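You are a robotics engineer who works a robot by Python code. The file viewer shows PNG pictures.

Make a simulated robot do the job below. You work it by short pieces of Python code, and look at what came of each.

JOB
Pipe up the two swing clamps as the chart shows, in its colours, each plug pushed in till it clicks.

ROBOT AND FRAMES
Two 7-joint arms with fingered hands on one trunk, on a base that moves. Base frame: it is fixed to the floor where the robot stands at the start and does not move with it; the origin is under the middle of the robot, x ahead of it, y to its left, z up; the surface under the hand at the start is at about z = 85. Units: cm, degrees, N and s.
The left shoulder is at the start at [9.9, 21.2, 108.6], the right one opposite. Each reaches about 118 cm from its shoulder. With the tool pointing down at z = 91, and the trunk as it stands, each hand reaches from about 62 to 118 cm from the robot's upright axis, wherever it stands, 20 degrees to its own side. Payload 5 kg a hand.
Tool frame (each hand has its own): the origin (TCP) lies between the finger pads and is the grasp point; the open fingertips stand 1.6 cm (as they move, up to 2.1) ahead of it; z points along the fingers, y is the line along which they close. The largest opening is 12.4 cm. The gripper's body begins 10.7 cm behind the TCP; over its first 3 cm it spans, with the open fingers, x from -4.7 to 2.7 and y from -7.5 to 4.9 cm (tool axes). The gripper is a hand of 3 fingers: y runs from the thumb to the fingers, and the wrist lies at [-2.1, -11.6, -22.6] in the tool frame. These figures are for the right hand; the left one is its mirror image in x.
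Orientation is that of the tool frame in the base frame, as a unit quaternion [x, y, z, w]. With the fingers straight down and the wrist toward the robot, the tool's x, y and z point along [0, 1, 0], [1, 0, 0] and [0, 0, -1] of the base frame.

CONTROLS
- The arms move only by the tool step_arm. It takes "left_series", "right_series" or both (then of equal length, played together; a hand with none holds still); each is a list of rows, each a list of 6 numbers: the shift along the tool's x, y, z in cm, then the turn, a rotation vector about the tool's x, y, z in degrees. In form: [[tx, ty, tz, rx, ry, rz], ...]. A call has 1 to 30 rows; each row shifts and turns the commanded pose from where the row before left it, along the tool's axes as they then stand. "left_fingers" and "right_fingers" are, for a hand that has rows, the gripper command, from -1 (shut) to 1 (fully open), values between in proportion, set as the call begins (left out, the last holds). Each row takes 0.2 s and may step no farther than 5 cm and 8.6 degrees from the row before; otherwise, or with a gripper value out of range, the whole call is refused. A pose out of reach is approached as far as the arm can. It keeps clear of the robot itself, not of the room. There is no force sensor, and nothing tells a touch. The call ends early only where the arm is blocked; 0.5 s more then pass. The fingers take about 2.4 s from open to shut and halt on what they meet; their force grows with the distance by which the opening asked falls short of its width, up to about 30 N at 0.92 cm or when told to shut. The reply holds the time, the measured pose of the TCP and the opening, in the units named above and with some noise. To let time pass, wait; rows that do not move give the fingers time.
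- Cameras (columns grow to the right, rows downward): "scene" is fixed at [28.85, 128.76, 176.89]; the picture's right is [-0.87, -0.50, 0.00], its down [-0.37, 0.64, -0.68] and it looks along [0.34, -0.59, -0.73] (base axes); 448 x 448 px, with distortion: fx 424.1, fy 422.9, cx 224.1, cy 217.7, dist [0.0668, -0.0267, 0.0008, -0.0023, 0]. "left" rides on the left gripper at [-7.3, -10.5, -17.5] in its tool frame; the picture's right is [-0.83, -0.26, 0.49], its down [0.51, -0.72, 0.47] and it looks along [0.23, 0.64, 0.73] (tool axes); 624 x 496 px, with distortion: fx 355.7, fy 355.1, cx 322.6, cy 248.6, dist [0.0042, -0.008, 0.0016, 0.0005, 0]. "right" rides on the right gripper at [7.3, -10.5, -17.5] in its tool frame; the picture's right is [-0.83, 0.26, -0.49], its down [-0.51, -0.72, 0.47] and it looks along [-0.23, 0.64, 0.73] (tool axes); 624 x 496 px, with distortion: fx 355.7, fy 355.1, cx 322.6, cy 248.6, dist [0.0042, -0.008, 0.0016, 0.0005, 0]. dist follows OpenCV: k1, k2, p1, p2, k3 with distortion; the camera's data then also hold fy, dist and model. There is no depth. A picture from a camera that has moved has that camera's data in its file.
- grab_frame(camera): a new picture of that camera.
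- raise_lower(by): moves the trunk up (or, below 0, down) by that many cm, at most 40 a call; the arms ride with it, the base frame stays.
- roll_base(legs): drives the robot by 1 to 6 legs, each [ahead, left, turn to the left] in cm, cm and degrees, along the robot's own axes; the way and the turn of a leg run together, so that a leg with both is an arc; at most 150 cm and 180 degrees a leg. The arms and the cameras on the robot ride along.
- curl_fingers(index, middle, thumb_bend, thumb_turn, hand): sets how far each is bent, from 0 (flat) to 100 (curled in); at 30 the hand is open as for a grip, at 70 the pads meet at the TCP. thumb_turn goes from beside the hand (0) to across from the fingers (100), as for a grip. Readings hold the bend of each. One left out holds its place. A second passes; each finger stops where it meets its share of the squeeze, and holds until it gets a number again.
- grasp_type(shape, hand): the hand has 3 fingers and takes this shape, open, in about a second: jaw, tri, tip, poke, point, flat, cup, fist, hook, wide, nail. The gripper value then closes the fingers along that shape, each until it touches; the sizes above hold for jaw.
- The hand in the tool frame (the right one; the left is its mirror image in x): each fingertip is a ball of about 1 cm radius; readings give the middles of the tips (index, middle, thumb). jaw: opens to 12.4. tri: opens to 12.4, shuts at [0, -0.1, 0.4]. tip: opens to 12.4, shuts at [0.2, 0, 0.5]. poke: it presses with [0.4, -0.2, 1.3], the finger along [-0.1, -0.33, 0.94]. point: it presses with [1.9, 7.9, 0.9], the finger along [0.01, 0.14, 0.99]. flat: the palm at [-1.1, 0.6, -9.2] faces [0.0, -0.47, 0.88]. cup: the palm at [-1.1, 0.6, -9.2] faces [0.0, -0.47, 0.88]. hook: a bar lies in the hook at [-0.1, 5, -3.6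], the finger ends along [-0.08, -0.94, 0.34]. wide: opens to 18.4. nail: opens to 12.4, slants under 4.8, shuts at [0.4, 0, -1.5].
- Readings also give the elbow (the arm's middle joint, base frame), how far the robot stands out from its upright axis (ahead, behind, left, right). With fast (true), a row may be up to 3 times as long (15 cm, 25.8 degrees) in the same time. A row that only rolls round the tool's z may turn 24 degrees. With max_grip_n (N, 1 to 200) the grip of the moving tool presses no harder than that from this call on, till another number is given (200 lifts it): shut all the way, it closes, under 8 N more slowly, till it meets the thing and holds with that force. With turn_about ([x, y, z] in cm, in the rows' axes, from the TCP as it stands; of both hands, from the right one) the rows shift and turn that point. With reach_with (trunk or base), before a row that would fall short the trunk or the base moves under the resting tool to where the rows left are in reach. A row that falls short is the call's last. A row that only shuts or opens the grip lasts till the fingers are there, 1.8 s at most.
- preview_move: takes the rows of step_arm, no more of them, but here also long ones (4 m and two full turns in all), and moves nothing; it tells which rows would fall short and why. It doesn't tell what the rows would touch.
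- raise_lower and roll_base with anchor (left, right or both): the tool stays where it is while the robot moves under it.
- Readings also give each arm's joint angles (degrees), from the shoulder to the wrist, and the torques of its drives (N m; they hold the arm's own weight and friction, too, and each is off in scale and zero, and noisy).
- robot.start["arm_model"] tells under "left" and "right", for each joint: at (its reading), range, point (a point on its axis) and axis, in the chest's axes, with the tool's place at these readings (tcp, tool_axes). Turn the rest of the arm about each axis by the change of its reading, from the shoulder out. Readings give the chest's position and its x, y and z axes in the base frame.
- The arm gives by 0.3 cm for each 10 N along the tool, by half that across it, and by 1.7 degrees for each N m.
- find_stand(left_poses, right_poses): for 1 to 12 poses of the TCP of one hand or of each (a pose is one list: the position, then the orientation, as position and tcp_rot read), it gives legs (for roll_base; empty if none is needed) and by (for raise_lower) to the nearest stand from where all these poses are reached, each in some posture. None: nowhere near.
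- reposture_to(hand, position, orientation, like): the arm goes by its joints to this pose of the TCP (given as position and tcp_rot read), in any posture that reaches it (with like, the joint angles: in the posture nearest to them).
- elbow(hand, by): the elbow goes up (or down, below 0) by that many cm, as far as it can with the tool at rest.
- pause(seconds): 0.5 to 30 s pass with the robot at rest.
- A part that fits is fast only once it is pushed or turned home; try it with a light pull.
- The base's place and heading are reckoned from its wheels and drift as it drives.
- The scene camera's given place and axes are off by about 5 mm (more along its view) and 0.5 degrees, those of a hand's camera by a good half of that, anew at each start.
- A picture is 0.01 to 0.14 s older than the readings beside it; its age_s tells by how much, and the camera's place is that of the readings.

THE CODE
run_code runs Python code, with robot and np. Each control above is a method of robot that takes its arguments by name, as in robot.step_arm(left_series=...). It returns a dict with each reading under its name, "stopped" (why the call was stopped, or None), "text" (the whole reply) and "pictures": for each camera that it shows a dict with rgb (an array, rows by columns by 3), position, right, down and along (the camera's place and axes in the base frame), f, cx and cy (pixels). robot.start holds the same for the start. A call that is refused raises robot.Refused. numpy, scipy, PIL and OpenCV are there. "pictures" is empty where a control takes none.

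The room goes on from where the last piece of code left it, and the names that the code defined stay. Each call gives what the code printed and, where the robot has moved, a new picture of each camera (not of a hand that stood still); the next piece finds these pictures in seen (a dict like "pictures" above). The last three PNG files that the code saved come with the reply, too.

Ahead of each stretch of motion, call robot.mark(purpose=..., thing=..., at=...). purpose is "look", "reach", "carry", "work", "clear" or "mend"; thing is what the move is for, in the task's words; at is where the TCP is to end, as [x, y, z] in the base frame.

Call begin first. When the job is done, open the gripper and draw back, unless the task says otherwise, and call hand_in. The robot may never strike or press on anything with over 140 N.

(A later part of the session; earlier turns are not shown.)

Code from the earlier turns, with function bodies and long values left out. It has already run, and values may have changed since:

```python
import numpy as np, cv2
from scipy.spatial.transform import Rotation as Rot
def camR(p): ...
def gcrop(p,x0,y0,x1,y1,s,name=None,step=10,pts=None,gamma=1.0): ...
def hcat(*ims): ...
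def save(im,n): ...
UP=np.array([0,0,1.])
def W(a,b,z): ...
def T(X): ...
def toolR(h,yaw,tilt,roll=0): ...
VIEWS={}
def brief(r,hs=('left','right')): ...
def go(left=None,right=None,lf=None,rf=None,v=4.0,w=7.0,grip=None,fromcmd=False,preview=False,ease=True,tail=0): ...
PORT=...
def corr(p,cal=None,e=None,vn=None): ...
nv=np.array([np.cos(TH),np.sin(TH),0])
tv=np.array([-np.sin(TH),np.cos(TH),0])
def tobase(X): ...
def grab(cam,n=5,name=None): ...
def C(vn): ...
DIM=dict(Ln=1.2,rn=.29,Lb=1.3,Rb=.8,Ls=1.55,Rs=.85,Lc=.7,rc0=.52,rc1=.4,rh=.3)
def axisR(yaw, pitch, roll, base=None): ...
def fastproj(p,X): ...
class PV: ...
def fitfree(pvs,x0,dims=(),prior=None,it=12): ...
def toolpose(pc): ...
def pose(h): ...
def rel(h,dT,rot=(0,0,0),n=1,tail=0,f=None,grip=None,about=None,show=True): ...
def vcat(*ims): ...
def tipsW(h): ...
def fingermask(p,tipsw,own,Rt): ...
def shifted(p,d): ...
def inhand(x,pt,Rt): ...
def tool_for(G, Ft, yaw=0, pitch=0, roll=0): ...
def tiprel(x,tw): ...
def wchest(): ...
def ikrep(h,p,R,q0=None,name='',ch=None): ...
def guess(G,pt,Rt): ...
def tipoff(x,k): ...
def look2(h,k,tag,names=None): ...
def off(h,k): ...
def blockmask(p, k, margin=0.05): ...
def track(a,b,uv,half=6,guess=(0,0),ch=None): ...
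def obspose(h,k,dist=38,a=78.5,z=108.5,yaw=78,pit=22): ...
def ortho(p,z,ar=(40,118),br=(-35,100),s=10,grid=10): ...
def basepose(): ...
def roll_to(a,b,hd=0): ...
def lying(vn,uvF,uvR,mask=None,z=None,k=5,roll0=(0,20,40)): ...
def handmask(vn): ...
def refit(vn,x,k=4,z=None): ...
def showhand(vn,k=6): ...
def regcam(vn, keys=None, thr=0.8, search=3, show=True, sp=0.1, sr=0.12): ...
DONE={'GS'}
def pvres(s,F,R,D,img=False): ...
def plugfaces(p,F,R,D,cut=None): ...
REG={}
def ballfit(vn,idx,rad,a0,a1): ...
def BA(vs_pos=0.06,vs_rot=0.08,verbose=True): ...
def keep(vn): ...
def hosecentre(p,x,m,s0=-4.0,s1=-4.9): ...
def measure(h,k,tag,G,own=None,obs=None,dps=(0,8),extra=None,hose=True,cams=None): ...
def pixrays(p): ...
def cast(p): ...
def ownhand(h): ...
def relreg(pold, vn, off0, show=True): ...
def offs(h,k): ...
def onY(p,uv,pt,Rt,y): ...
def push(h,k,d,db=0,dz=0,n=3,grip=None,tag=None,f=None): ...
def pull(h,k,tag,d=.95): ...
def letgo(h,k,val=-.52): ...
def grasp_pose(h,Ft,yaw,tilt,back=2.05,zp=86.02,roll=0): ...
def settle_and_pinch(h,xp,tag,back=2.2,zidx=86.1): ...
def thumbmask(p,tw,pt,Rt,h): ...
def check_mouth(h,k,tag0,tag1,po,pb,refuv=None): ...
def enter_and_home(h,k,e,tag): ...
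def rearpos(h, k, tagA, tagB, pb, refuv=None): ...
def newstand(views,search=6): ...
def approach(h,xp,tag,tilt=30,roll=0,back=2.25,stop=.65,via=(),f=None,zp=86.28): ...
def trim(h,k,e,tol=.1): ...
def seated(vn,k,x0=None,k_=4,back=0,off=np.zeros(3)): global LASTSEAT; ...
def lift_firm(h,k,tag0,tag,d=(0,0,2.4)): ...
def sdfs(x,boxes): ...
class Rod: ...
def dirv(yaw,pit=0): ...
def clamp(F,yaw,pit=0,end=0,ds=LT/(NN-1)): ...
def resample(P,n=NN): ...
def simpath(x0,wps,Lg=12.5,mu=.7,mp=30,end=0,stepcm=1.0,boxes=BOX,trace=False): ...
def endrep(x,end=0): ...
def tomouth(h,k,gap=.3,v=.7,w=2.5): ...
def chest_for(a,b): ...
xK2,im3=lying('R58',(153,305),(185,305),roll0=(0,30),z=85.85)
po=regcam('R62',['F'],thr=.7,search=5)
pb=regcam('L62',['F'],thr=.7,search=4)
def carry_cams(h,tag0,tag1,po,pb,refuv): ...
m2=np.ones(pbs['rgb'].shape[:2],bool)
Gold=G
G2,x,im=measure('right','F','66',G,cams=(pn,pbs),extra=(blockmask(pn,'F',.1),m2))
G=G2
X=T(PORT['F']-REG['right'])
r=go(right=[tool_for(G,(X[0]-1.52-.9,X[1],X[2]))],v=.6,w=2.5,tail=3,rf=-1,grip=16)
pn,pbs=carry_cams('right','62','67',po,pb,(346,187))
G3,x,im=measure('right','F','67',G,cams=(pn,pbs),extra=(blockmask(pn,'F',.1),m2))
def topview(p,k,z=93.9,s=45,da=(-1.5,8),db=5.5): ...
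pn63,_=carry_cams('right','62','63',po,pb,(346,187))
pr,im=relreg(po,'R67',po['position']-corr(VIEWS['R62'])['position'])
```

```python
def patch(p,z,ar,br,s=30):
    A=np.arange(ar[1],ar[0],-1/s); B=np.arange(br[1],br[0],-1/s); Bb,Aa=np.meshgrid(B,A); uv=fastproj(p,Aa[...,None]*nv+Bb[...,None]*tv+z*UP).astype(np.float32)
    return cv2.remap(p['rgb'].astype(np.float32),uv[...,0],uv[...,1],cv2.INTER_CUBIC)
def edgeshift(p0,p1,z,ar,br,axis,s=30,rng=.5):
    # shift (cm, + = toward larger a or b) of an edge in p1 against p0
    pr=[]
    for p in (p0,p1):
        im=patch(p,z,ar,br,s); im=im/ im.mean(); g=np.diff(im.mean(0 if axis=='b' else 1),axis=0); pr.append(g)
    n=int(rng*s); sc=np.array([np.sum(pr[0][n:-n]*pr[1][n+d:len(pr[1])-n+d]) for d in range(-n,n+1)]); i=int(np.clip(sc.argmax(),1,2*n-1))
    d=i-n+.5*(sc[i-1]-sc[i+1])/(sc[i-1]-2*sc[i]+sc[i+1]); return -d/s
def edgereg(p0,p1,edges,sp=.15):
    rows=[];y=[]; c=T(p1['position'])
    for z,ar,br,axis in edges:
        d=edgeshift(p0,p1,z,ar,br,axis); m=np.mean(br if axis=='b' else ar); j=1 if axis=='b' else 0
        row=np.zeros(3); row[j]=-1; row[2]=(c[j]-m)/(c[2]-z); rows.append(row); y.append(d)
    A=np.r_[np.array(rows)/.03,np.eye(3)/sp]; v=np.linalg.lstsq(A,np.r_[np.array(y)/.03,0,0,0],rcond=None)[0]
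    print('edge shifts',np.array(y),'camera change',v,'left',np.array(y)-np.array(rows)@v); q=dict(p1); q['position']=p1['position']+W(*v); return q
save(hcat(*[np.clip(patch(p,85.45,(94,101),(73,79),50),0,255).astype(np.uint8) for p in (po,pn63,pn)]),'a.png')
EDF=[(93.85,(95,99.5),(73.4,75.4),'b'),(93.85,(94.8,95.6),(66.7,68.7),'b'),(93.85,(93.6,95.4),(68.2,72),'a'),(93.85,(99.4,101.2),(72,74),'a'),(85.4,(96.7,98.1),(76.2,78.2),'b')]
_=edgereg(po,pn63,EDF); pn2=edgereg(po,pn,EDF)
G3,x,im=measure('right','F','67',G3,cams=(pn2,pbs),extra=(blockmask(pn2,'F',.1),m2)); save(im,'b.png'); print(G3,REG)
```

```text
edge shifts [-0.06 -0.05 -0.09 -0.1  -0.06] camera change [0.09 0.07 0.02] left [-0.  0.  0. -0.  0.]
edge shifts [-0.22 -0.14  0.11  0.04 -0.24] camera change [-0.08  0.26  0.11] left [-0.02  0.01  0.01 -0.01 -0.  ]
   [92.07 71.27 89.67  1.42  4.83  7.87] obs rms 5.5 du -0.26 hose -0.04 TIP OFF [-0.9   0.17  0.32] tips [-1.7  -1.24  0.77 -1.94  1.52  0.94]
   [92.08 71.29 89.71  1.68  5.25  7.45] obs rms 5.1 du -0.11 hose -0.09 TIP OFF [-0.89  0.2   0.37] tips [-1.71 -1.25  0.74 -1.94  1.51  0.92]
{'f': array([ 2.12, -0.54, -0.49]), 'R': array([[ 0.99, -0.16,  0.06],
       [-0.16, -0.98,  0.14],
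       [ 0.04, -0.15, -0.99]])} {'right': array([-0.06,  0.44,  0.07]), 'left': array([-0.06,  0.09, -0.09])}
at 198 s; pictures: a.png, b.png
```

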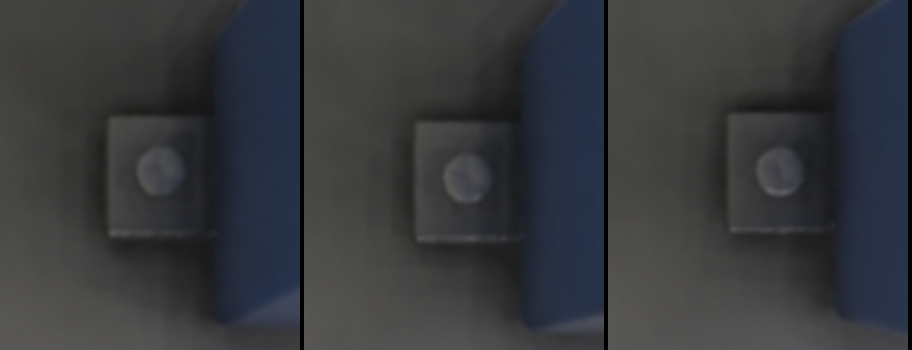

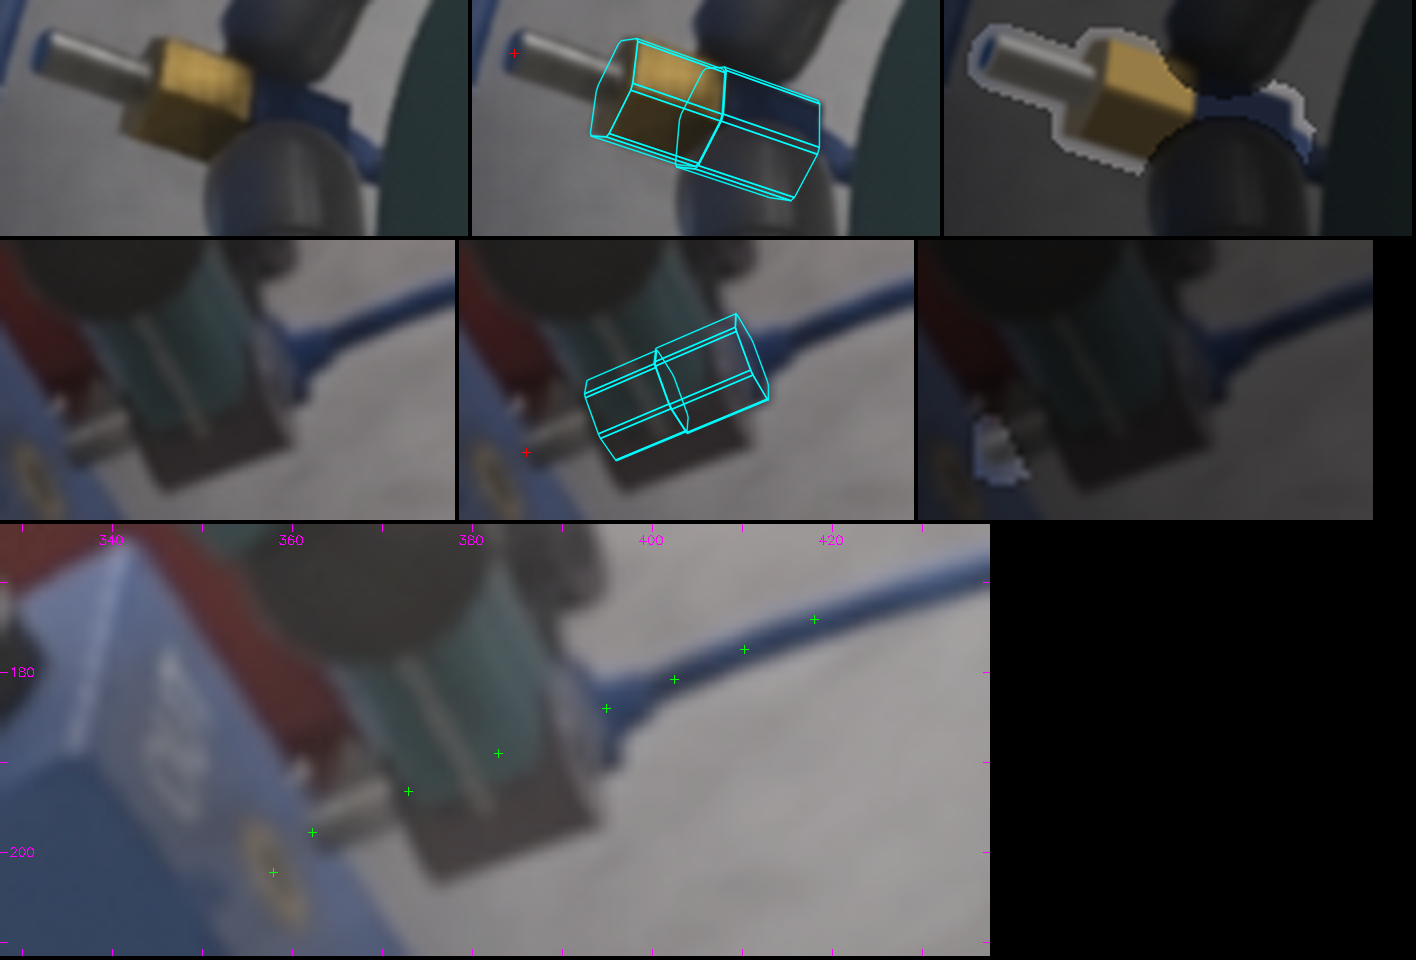

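```python
G=G3
robot.mark(purpose='mend',thing='push the blue plug into OUT of the filter again',at=tobase(pose('right')[0]+2.4*nv))
r=rel('right',(.55,-.19,-.35),n=2,tail=2)
im0=look2('right','F','68')
pn,pbs=carry_cams('right','62','68',po,pb,(346,187)); pn2=edgereg(po,pn,EDF,sp=.25)
pt,Rt=toolpose(pn2); xg=guess(G,pt,Rt); print('by old in-hand pose',tipoff(xg,'F'))
mm=m2.copy(); G4,x,im=measure('right','F','68',G,cams=(pn2,pbs),extra=(blockmask(pn2,'F',.1),mm)); save(im,'b.png')
```

```text
t 198.4 None moved [ 0.45 -0.29 -0.27] turn [-0.01  0.04  0.05] now [90.39 70.3  88.6 ] w 0.3 tips [0.67, 0.99, -1.27] [0.0, -1.7, -1.51]
edge shifts [-0.27 -0.18  0.05 -0.03 -0.29] camera change [-0.02  0.32  0.14] left [-0.02  0.    0.01 -0.01  0.01]
by old in-hand pose [-0.37 -0.03  0.13]
   [92.56 71.   89.36  1.23  4.48  7.52] obs rms 6.8 du -0.24 hose -0.09 TIP OFF [-0.41 -0.11 -0.  ] tips [-1.66 -1.2   0.83 -1.92  1.56  1.  ]
   [92.55 70.99 89.34  1.21  4.43  7.62] obs rms 7.0 du -0.15 hose -0.04 TIP OFF [-0.41 -0.11 -0.02] tips [-1.66 -1.2   0.84 -1.92  1.56  1.01]
at 198 s; pictures: scene, right, b.png
```

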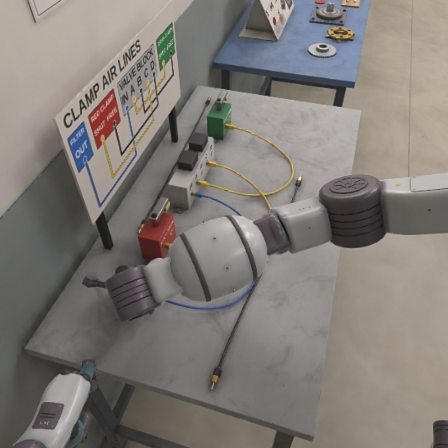

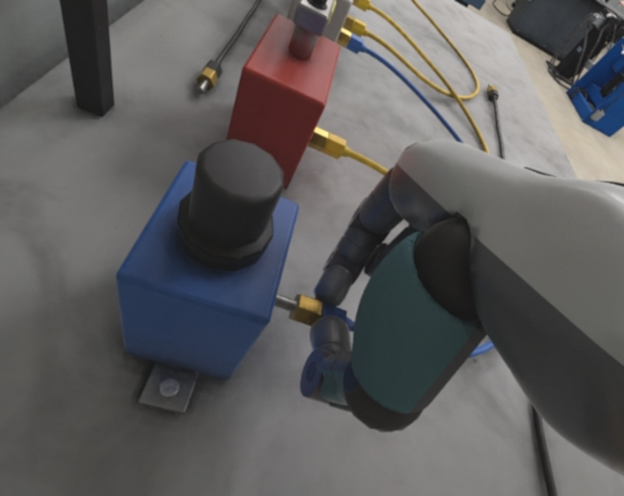

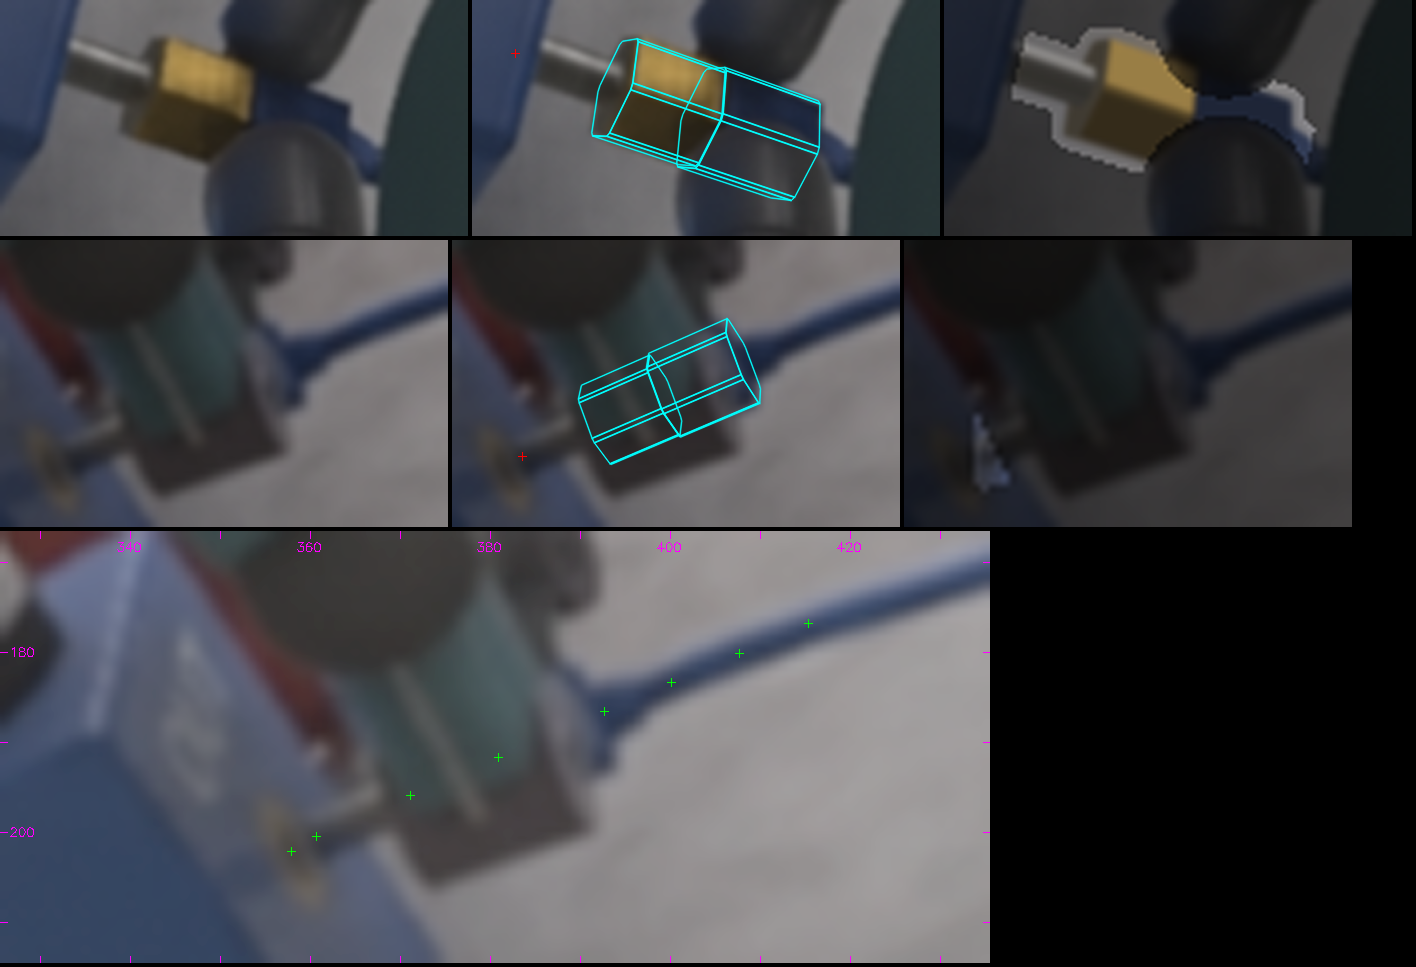

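```python
LOG=[]
def plugdepth(h,k,vn,tag0,po,ED):
    H=h[0].upper(); d=po['position']-corr(VIEWS[H+tag0])['position']; dR=camR(po)@camR(corr(VIEWS[H+tag0])).T
    pn=corr(VIEWS[vn],vn=np.r_[d+W(*EOFF),np.degrees(Rot.from_matrix(dR).as_rotvec())]); p=edgereg(po,pn,ED,sp=.2)
    pt,Rt=toolpose(p); tw=np.array(VIEWS[vn]['r'][h+'_fingertips'])[[0,2]]@Rt.T+pt; X=T(PORT[k]); m=fingermask(p,tw,True,Rt)&blockmask(p,k,.15)
    xg=guess(G,pt,Rt); x=np.array([xg[0],X[1],X[2],0,0,xg[5]]); pv=PV(p,W(*x[:3]),axisR(*x[3:]),mask=m,pad=5)
    x[:2]+=min(((pv.res(W(x[0]+i,x[1]+j,x[2]),axisR(*x[3:]),DIM)**2).mean(),i,j) for i in np.arange(-.6,.41,.08) for j in (-.08,0,.08))[1:]
    pv=PV(p,W(*x[:3]),axisR(*x[3:]),mask=m,pad=3.5); z0=x[2]
    o=fitfree([pv],x,prior=lambda y:np.array([(y[2]-z0)/.02,y[4]/.6,y[3]/.6,(y[5]-xg[5])/1.]),it=8); x=o[0]
    print('  ',vn,'F - port',x[:3]-X,'angles',x[3:6],'rms %.1f'%o[3],'tips',tiprel(x,tw).ravel(),'tq',VIEWS[vn]['r'][h+'_joint torques']); return x,pv.show(W(*x[:3]),axisR(*x[3:]),k=3)
EOFF=np.array([-.02,.25,.1])
r=rel('right',(1.0,.05,.06),n=3,tail=2); im0=look2('right','F','69'); x,im=plugdepth('right','F','R69','62',po,EDF); save(vcat(im0,im),'a.png')
```

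```text
t 199.9 None moved [0.91 0.31 0.14] turn [-0.07  0.02 -0.1 ] now [91.3  70.61 88.75] w 0.23 tips [0.67, 0.99, -1.27] [-0.07, -1.54, -1.61]
edge shifts [ 0.01  0.26  0.01 -0.    0.02] camera change [-0.    0.03  0.24] left [-0.07  0.06 -0.04  0.04  0.01]
   R69 F - port [-1.2  -0.04 -0.01] angles [-0.76  0.61  7.89] rms 7.7 tips [-1.49 -1.08  0.94 -1.96  1.52  1.18] tq [48.4, -7.34, 16.5, 4.01, -1.69, 0.71, 0.54]
at 200 s; pictures: scene, right, a.png
```

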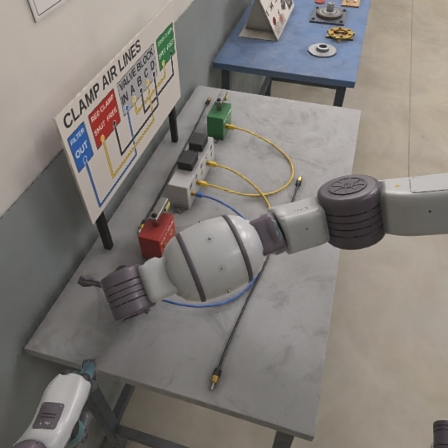

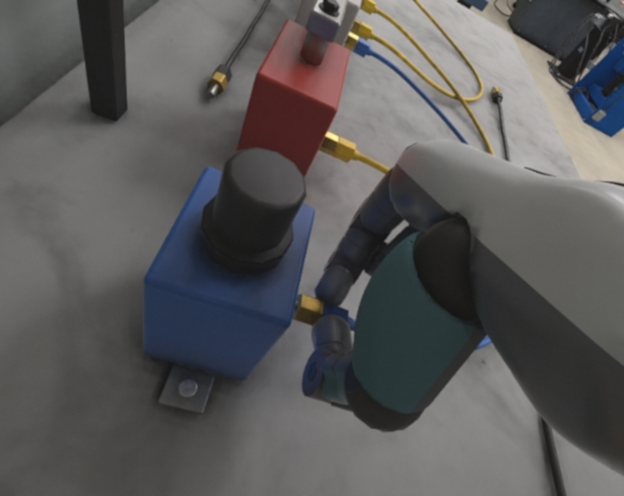

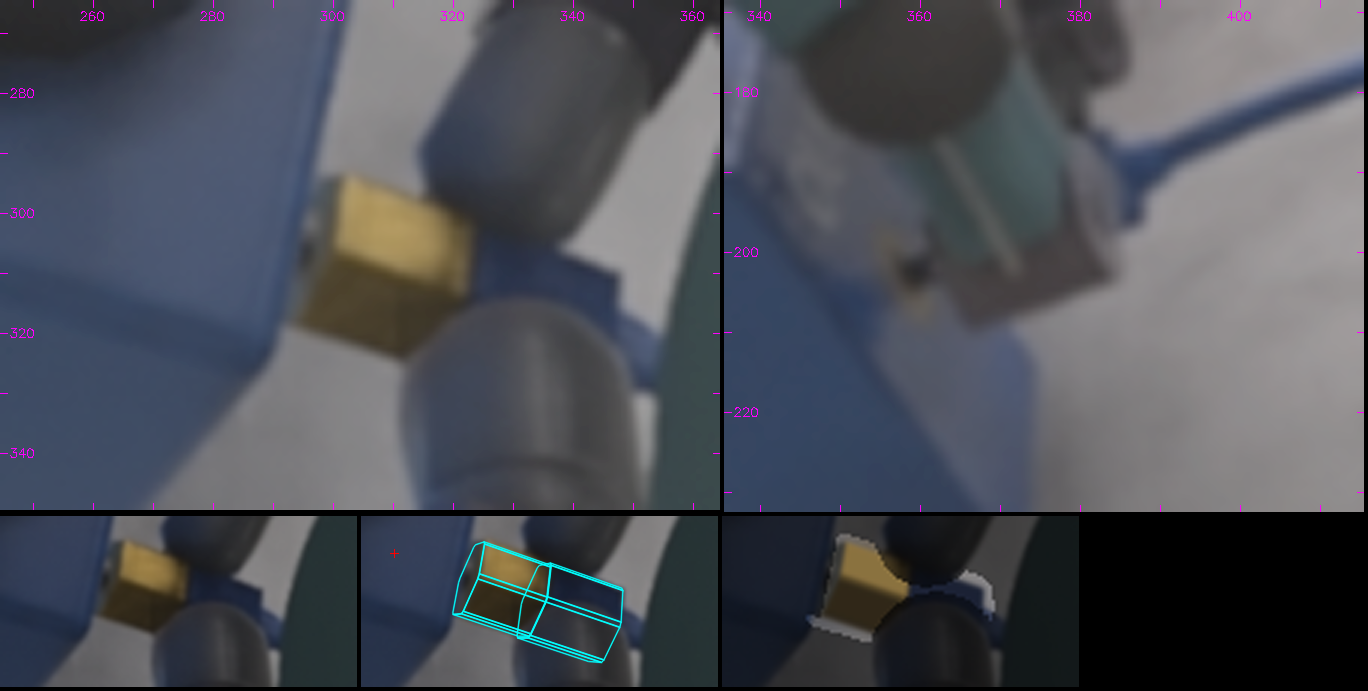

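```python
def cone(v,v0='L64',uv=(386.,189),ref=(346.,187)):
    d=track(VIEWS[v0],VIEWS[v],np.array(uv),(7,6)); b=track(VIEWS[v0],VIEWS[v],np.array([312.,172]),12)*.5+track(VIEWS[v0],VIEWS[v],np.array([352.,254]),9)*.5; return d-b
r=rel('right',(.45,0,0),rot=(0,-6,0),n=4,tail=1,f=-1,grip=200,about=(.3,-.3,-.7)); im0=look2('right','F','70'); x,im=plugdepth('right','F','R70','62',po,EDF); save(vcat(im0,im),'a.png')
```

```text
t 201.1 None moved [ 0.4   0.01 -0.09] turn [ 0.15 -5.75  0.45] now [91.7  70.62 88.65] w 0.06 tips [0.67, 0.99, -1.27] [-0.07, -1.54, -1.61]
edge shifts [ 0.03  0.05 -0.06 -0.1   0.03] camera change [ 0.07 -0.02  0.04] left [-0.   -0.    0.01 -0.01  0.01]
   R70 F - port [-0.75  0.04 -0.  ] angles [-0.09  3.37  6.26] rms 4.6 tips [-1.58 -1.18  0.74 -2.04  1.42  0.97] tq [47.97, -4.57, 17.52, 2.12, -2.54, 0.78, 0.8]
at 201 s; pictures: scene, right, a.png
```

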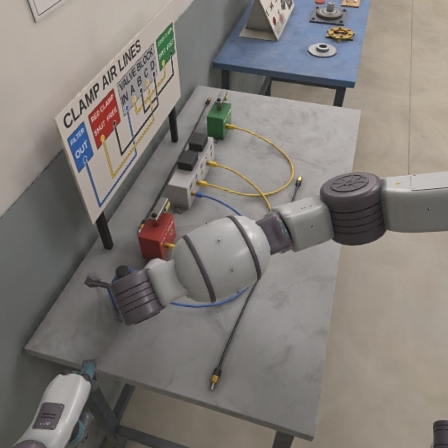

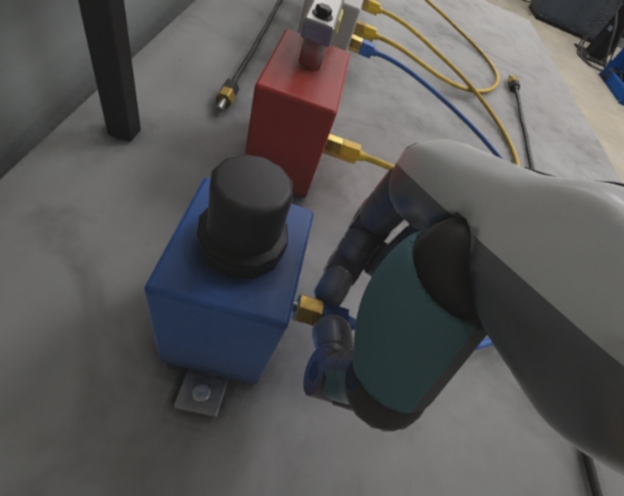

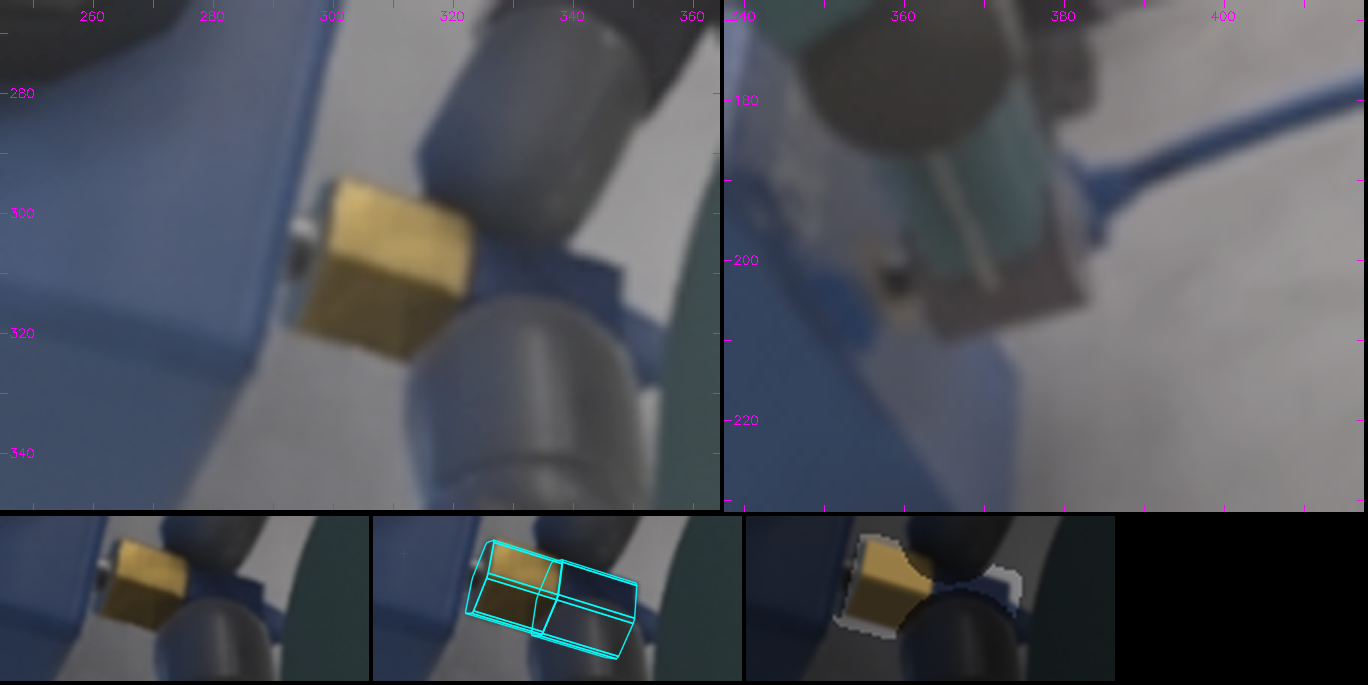

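```python
ims=[]
for i in range(8):
    r=rel('right',(.25 if i<2 else .2,0,.04 if i<2 else 0),n=1,tail=0,show=False); grab('right',5,'R71_%d'%i); grab('left',5,'L71_%d'%i)
    x,im=plugdepth('right','F','R71_%d'%i,'62',po,EDF); ims.append(im); print('   t',r['time_s'],'w',r['right_gripper_width'],'cone',cone('L71_%d'%i,'L70',(388.,190)))
    if r['right_joint torques'][5]>4.2: break
save(vcat(*ims),'a.png')
```

```text
edge shifts [-0.03 -0.05 -0.13 -0.14  0.  ] camera change [ 0.14  0.   -0.04] left [-0.01 -0.    0.01 -0.01  0.01]
   R71_0 F - port [-0.74  0.04  0.01] angles [0.57 3.51 6.81] rms 4.6 tips [-1.55 -1.19  0.73 -2.09  1.56  0.92] tq [51.3, -4.79, 18.45, 1.12, -3.27, 1.79, 0.78]
   t 201.7 w 0.05 cone [-0.05 -0.42]
edge shifts [0.03 0.06 0.11 0.08 0.03] camera change [-0.1  -0.02  0.04] left [-0.01  0.    0.01 -0.01  0.01]
   R71_1 F - port [-0.62  0.05  0.01] angles [-0.06  0.21  7.39] rms 4.5 tips [-1.5  -1.21  0.7  -2.16  1.48  0.91] tq [53.19, -5.53, 17.8, 2.72, -3.63, 2.58, 0.98]
   t 202.4 w 0.05 cone [-1.17 -0.6 ]
edge shifts [ 0.13  0.16  0.01 -0.03  0.13] camera change [ 0.01 -0.11  0.05] left [-0.01 -0.    0.01 -0.01  0.01]
   R71_2 F - port [-0.55  0.09  0.02] angles [ 0.03 -0.43  8.82] rms 4.7 tips [-1.5  -1.23  0.69 -2.05  1.44  0.82] tq [54.21, -4.79, 18.82, 2.97, -3.81, 2.96, 0.98]
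   t 202.8 w 0.05 cone [-1.81 -0.37]
edge shifts [0.03 0.04 0.04 0.02 0.06] camera change [-0.03 -0.05 -0.01] left [-0.01  0.    0.01 -0.01  0.01]
   R71_3 F - port [-0.32 -0.01  0.01] angles [-1.19 -0.82  8.51] rms 3.9 tips [-1.44 -1.2   0.75 -2.25  1.51  0.84] tq [52.86, -5.03, 17.61, 1.86, -3.65, 2.67, 0.92]
   t 203.5 w 0.03 cone [-3.47  0.06]
edge shifts [ 0.1   0.09 -0.38 -0.05  0.13] camera change [ 0.22 -0.21 -0.19] left [-0.02  0.06 -0.13  0.12 -0.04]
   R71_4 F - port [ 0.11 -0.03 -0.  ] angles [-1.85  0.09  8.85] rms 3.4 tips [-1.46 -1.27  0.6  -2.29  1.42  0.7 ] tq [51.99, -4.53, 18.18, 2.55, -3.41, 2.73, 0.9]
   t 204.1 w 0.04 cone [-4.73  1.03]
edge shifts [ 0.09  0.11 -0.39 -0.06  0.12] camera change [ 0.23 -0.2  -0.17] left [-0.02  0.07 -0.13  0.13 -0.04]
   R71_5 F - port [ 0.12 -0.02  0.01] angles [-1.29  0.44  7.71] rms 2.8 tips [-1.45 -1.24  0.63 -2.19  1.26  0.86] tq [54.73, -5.77, 18.58, 2.36, -4.23, 3.79, 1.08]
   t 204.6 w 0.04 cone [-4.82  1.07]
edge shifts [ 0.18  0.26 -0.3  -0.06  0.16] camera change [ 0.18 -0.21 -0.01] left [-0.02  0.07 -0.12  0.12 -0.04]
   R71_6 F - port [ 0.14 -0.03  0.02] angles [-1.92 -0.53  7.62] rms 3.2 tips [-1.46 -1.37  0.62 -2.25  1.35  0.7 ] tq [58.23, -4.02, 19.39, 2.53, -5.27, 4.87, 1.29]
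   t 205.2 w 0.03 cone [-5.15  0.8 ]
at 205 s; pictures: scene, right, a.png
```

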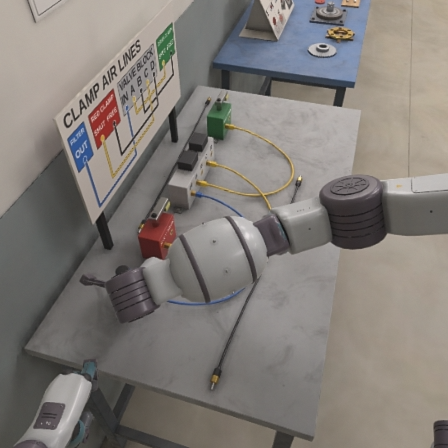

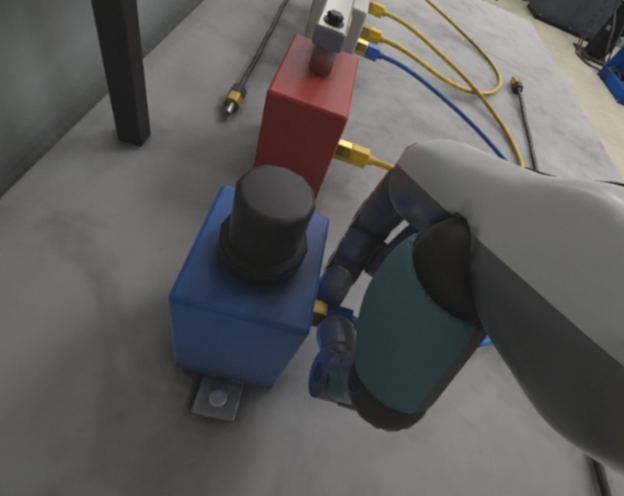

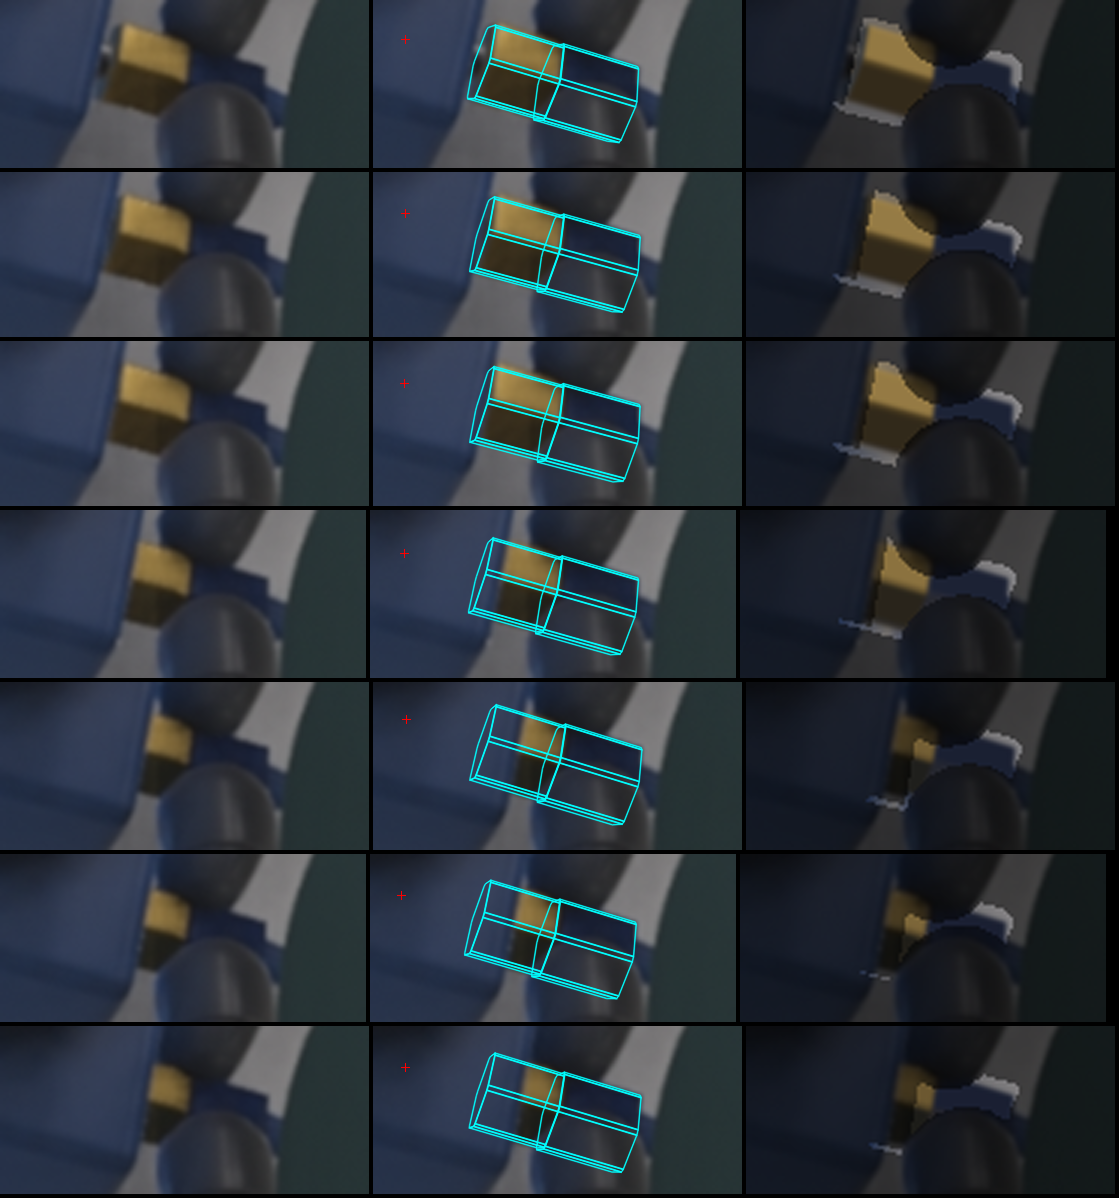

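```python
robot.mark(purpose='work',thing='light pull: the blue plug in OUT of the filter',at=tobase(pose('right')[0]-.3*nv))
r=rel('right',(-1.2,0,0),n=4,tail=2); im0=look2('right','F','72'); print(r['right_joint torques'],'cone',cone('L72','L70',(388.,190)))
EDF2=[e for i,e in enumerate(EDF) if i!=2]
x,im=plugdepth('right','F','R71_6','62',po,EDF2); x,im=plugdepth('right','F','R72','62',po,EDF2); save(vcat(im0,im),'a.png')
```

```text
t 206.6 None moved [-0.25 -0.03  0.07] turn [ 0.02 -0.1   0.17] now [92.46 70.69 88.74] w 0.03 tips [0.62, 1.02, -1.34] [-0.09, -1.57, -1.59]
[40.53, -6.42, 16.17, 3.76, 0.24, -1.92, 0.18] cone [-4.58  1.92]
edge shifts [ 0.18  0.26 -0.06  0.16] camera change [ 0.03 -0.13  0.13] left [-0.01  0.01 -0.    0.01]
   R71_6 F - port [-0.05 -0.01  0.03] angles [-2.27 -1.6   7.62] rms 3.9 tips [-1.43 -1.32  0.72 -2.25  1.4   0.79] tq [58.23, -4.02, 19.39, 2.53, -5.27, 4.87, 1.29]
edge shifts [ 0.09  0.12 -0.04  0.11] camera change [ 0.03 -0.09  0.03] left [-0.01  0.01 -0.    0.01]
   R72 F - port [-0.09  0.08  0.01] angles [-2.44 -0.77  5.42] rms 4.5 tips [-1.59 -1.32  0.76 -2.12  1.33  0.87] tq [40.53, -6.42, 16.17, 3.76, 0.24, -1.92, 0.18]
at 207 s; pictures: scene, left, a.png
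```

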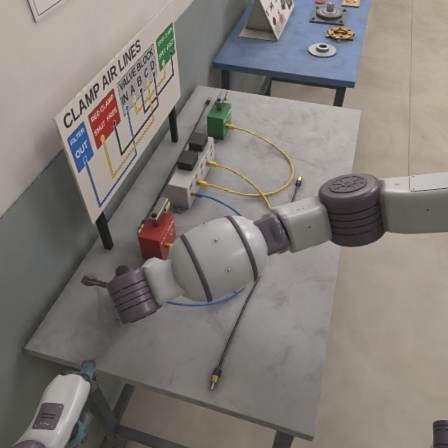

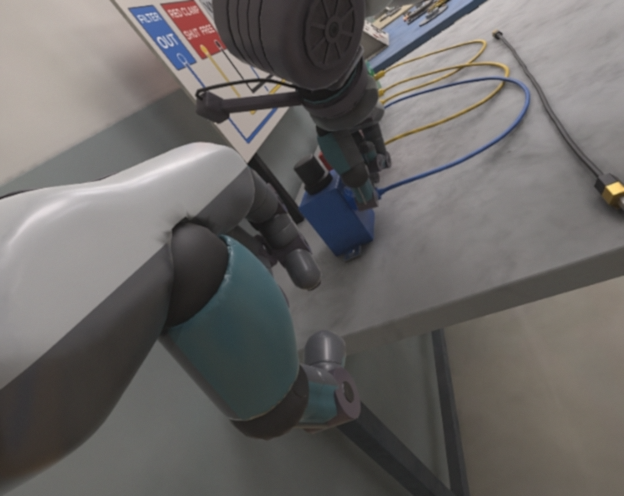

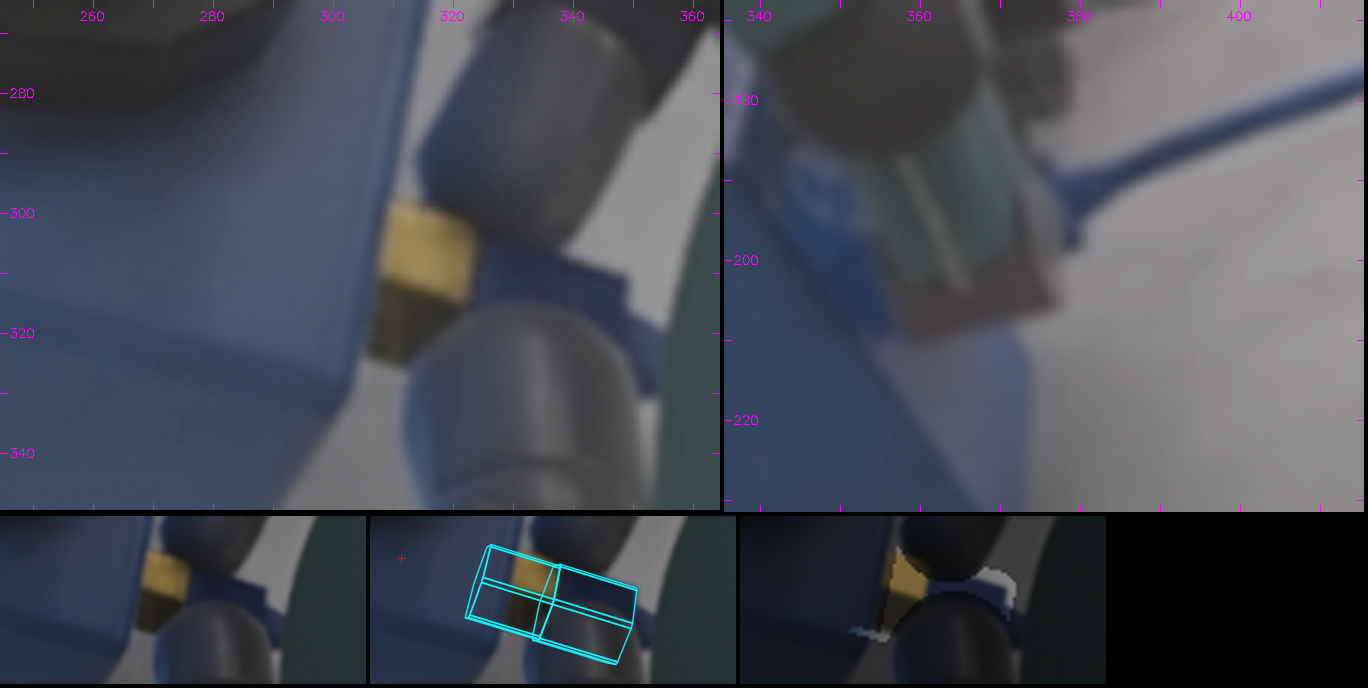

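```python
Gs=G; G=Gold; E0=EOFF.copy(); EOFF=np.array([.05,.07,0])
ims=[]
for v in ('R64','R65','R65b'):
    x,im=plugdepth('right','F',v,'62',po,EDF2); ims.append(im)
G=Gs; EOFF=E0
save(hcat(*[gcrop(VIEWS[v],352,172,404,216,8,gamma=.7) for v in ('L64','L71_6','L72')]),'b.png'); save(vcat(*ims),'a.png')
```

```text
edge shifts [-0.    0.08 -0.02 -0.04] camera change [-0.03  0.06  0.14] left [-0.01  0.01  0.    0.  ]
   R64 F - port [-0.    0.04  0.09] angles [-3.76 -5.06  7.22] rms 7.9 tips [-1.51 -1.52  0.57 -2.27  1.34  0.63] tq [56.51, -5.93, 21.18, 2.39, -4.89, 4.16, 1.01]
edge shifts [-0.19 -0.16 -0.11 -0.2 ] camera change [0.1  0.2  0.03] left [-0.  0. -0. -0.]
   R65 F - port [-0.06  0.03  0.05] angles [-3.17 -4.62  7.  ] rms 6.6 tips [-1.52 -1.27  0.62 -2.3   1.34  0.71] tq [43.71, -7.86, 17.59, 3.81, -0.25, -1.2, 0.13]
edge shifts [-0.08 -0.01  0.02 -0.1 ] camera change [-0.07  0.12  0.11] left [-0.01  0.01  0.   -0.  ]
   R65b F - port [-0.75 -0.01 -0.02] angles [-0.58 -0.78  8.02] rms 4.9 tips [-1.83 -1.19  0.78 -2.34  1.5   0.96] tq [45.17, -6.35, 17.57, 3.56, -0.96, -0.59, 0.46]
at 207 s; pictures: b.png, a.png
```

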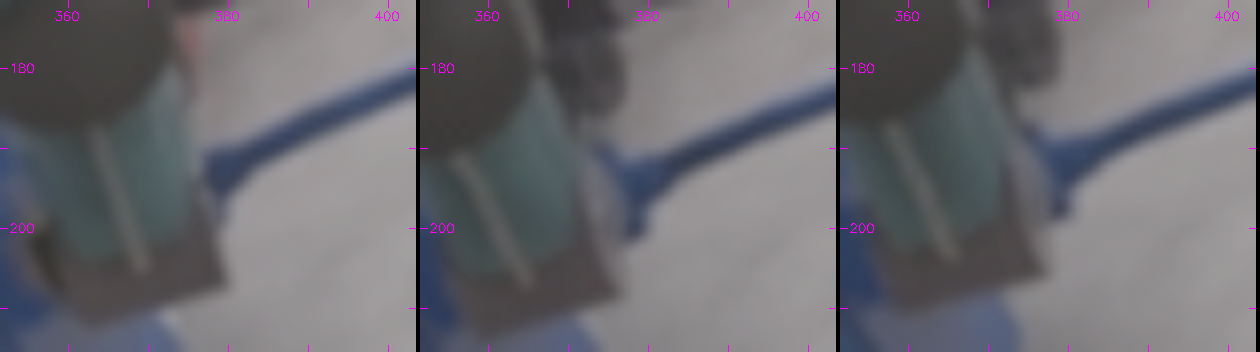

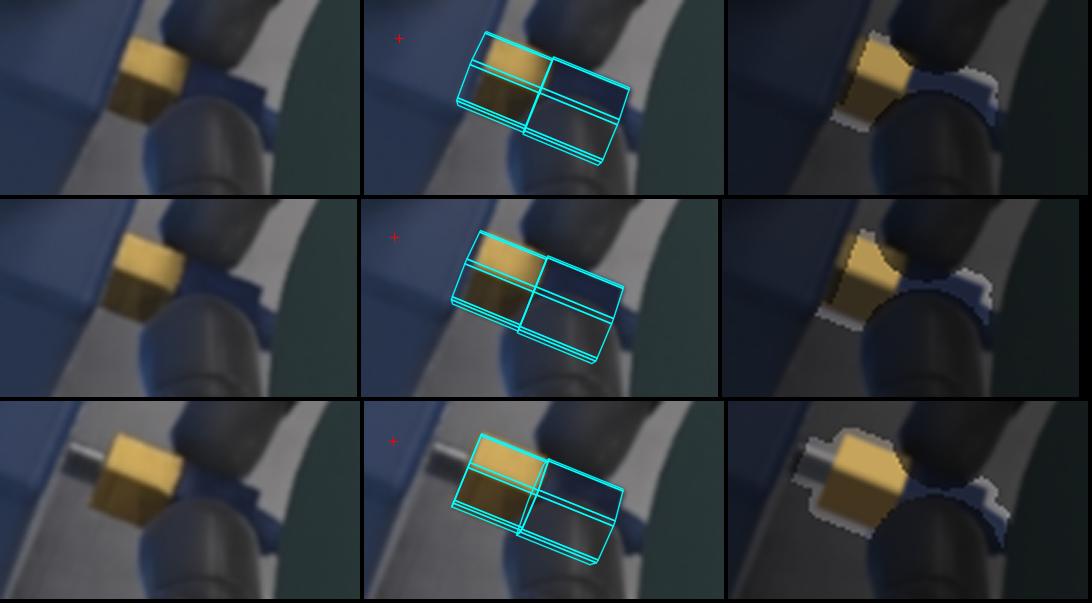

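```python
DONE.add('F')
w0=letgo('right','F',val=-.52)
xp=xK2.copy(); xp[:2]=[71.45,84.75]; xp[3]=87; xp[5]=0
via=[w0,(W(87,72,97),toolR('right',15,18)),(W(77,79,96),toolR('right',62,27))]
q=None
for p,R in via: q=ikrep('right',p,R,q)
robot.mark(purpose='reach',thing='left plug of the front black hose',at=tobase(grasp_pose('right',xp[:2],xp[3],30,back=2.25,zp=86.28)[0]))
xp,im=approach('right',xp,'73',tilt=30,roll=0,stop=.9,via=via); save(im,'a.png'); print(T(tipsW('right')))
grab('left',6,'L73'); grab('scene',6,'S73'); save(gcrop(VIEWS['L73'],335,165,415,225,10,gamma=.75),'b.png'); save(ortho(C('S73'),85.7,s=7),'c.png')
```

```text
open 3.01
 [  90.    7.  -94.   52.   53. -100.  148.] err 0.0 marg 15 elbow [ 53.  54. 124.] wrist [ 86.  83. 113.]
 [ 92.  20. -93.  81.  43. -99. 143.] err 0.0 marg 16 elbow [ 52.  44. 125.] wrist [ 75.  81. 118.]
 [ 67.  32. -70. 108.  20. -78. 106.] err 0.0 marg 36 elbow [ 42.  34. 111.] wrist [ 61.  74. 115.]
right 22 rows; off [ 0.13 -0.14 -0.1 ] [-0.3  -0.02 -0.2 ]
t 212.7 stopped None base [-14.38, 76.36, 13.6]
  right T [71.88 82.16 85.44] w 3.02 tips [[0.36, 2.5, -1.29], [-1.12, -0.36, -5.75], [0.16, -2.55, -1.55]] q [73.4, 36.9, -90.4, 104.1, 22.2, -47.1, 103.1] elb [ 42.  30. 114.]
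R73 plug [71.62 84.69 85.85 87.53  0.   -3.15] rms 3.1 tips [-2.29 -2.54  1.03 -2.53  2.51  1.16]
[[74.06 82.29 86.88]
 [69.01 82.27 87.01]]
at 213 s; pictures: scene, right, a.png, b.png, c.png
```

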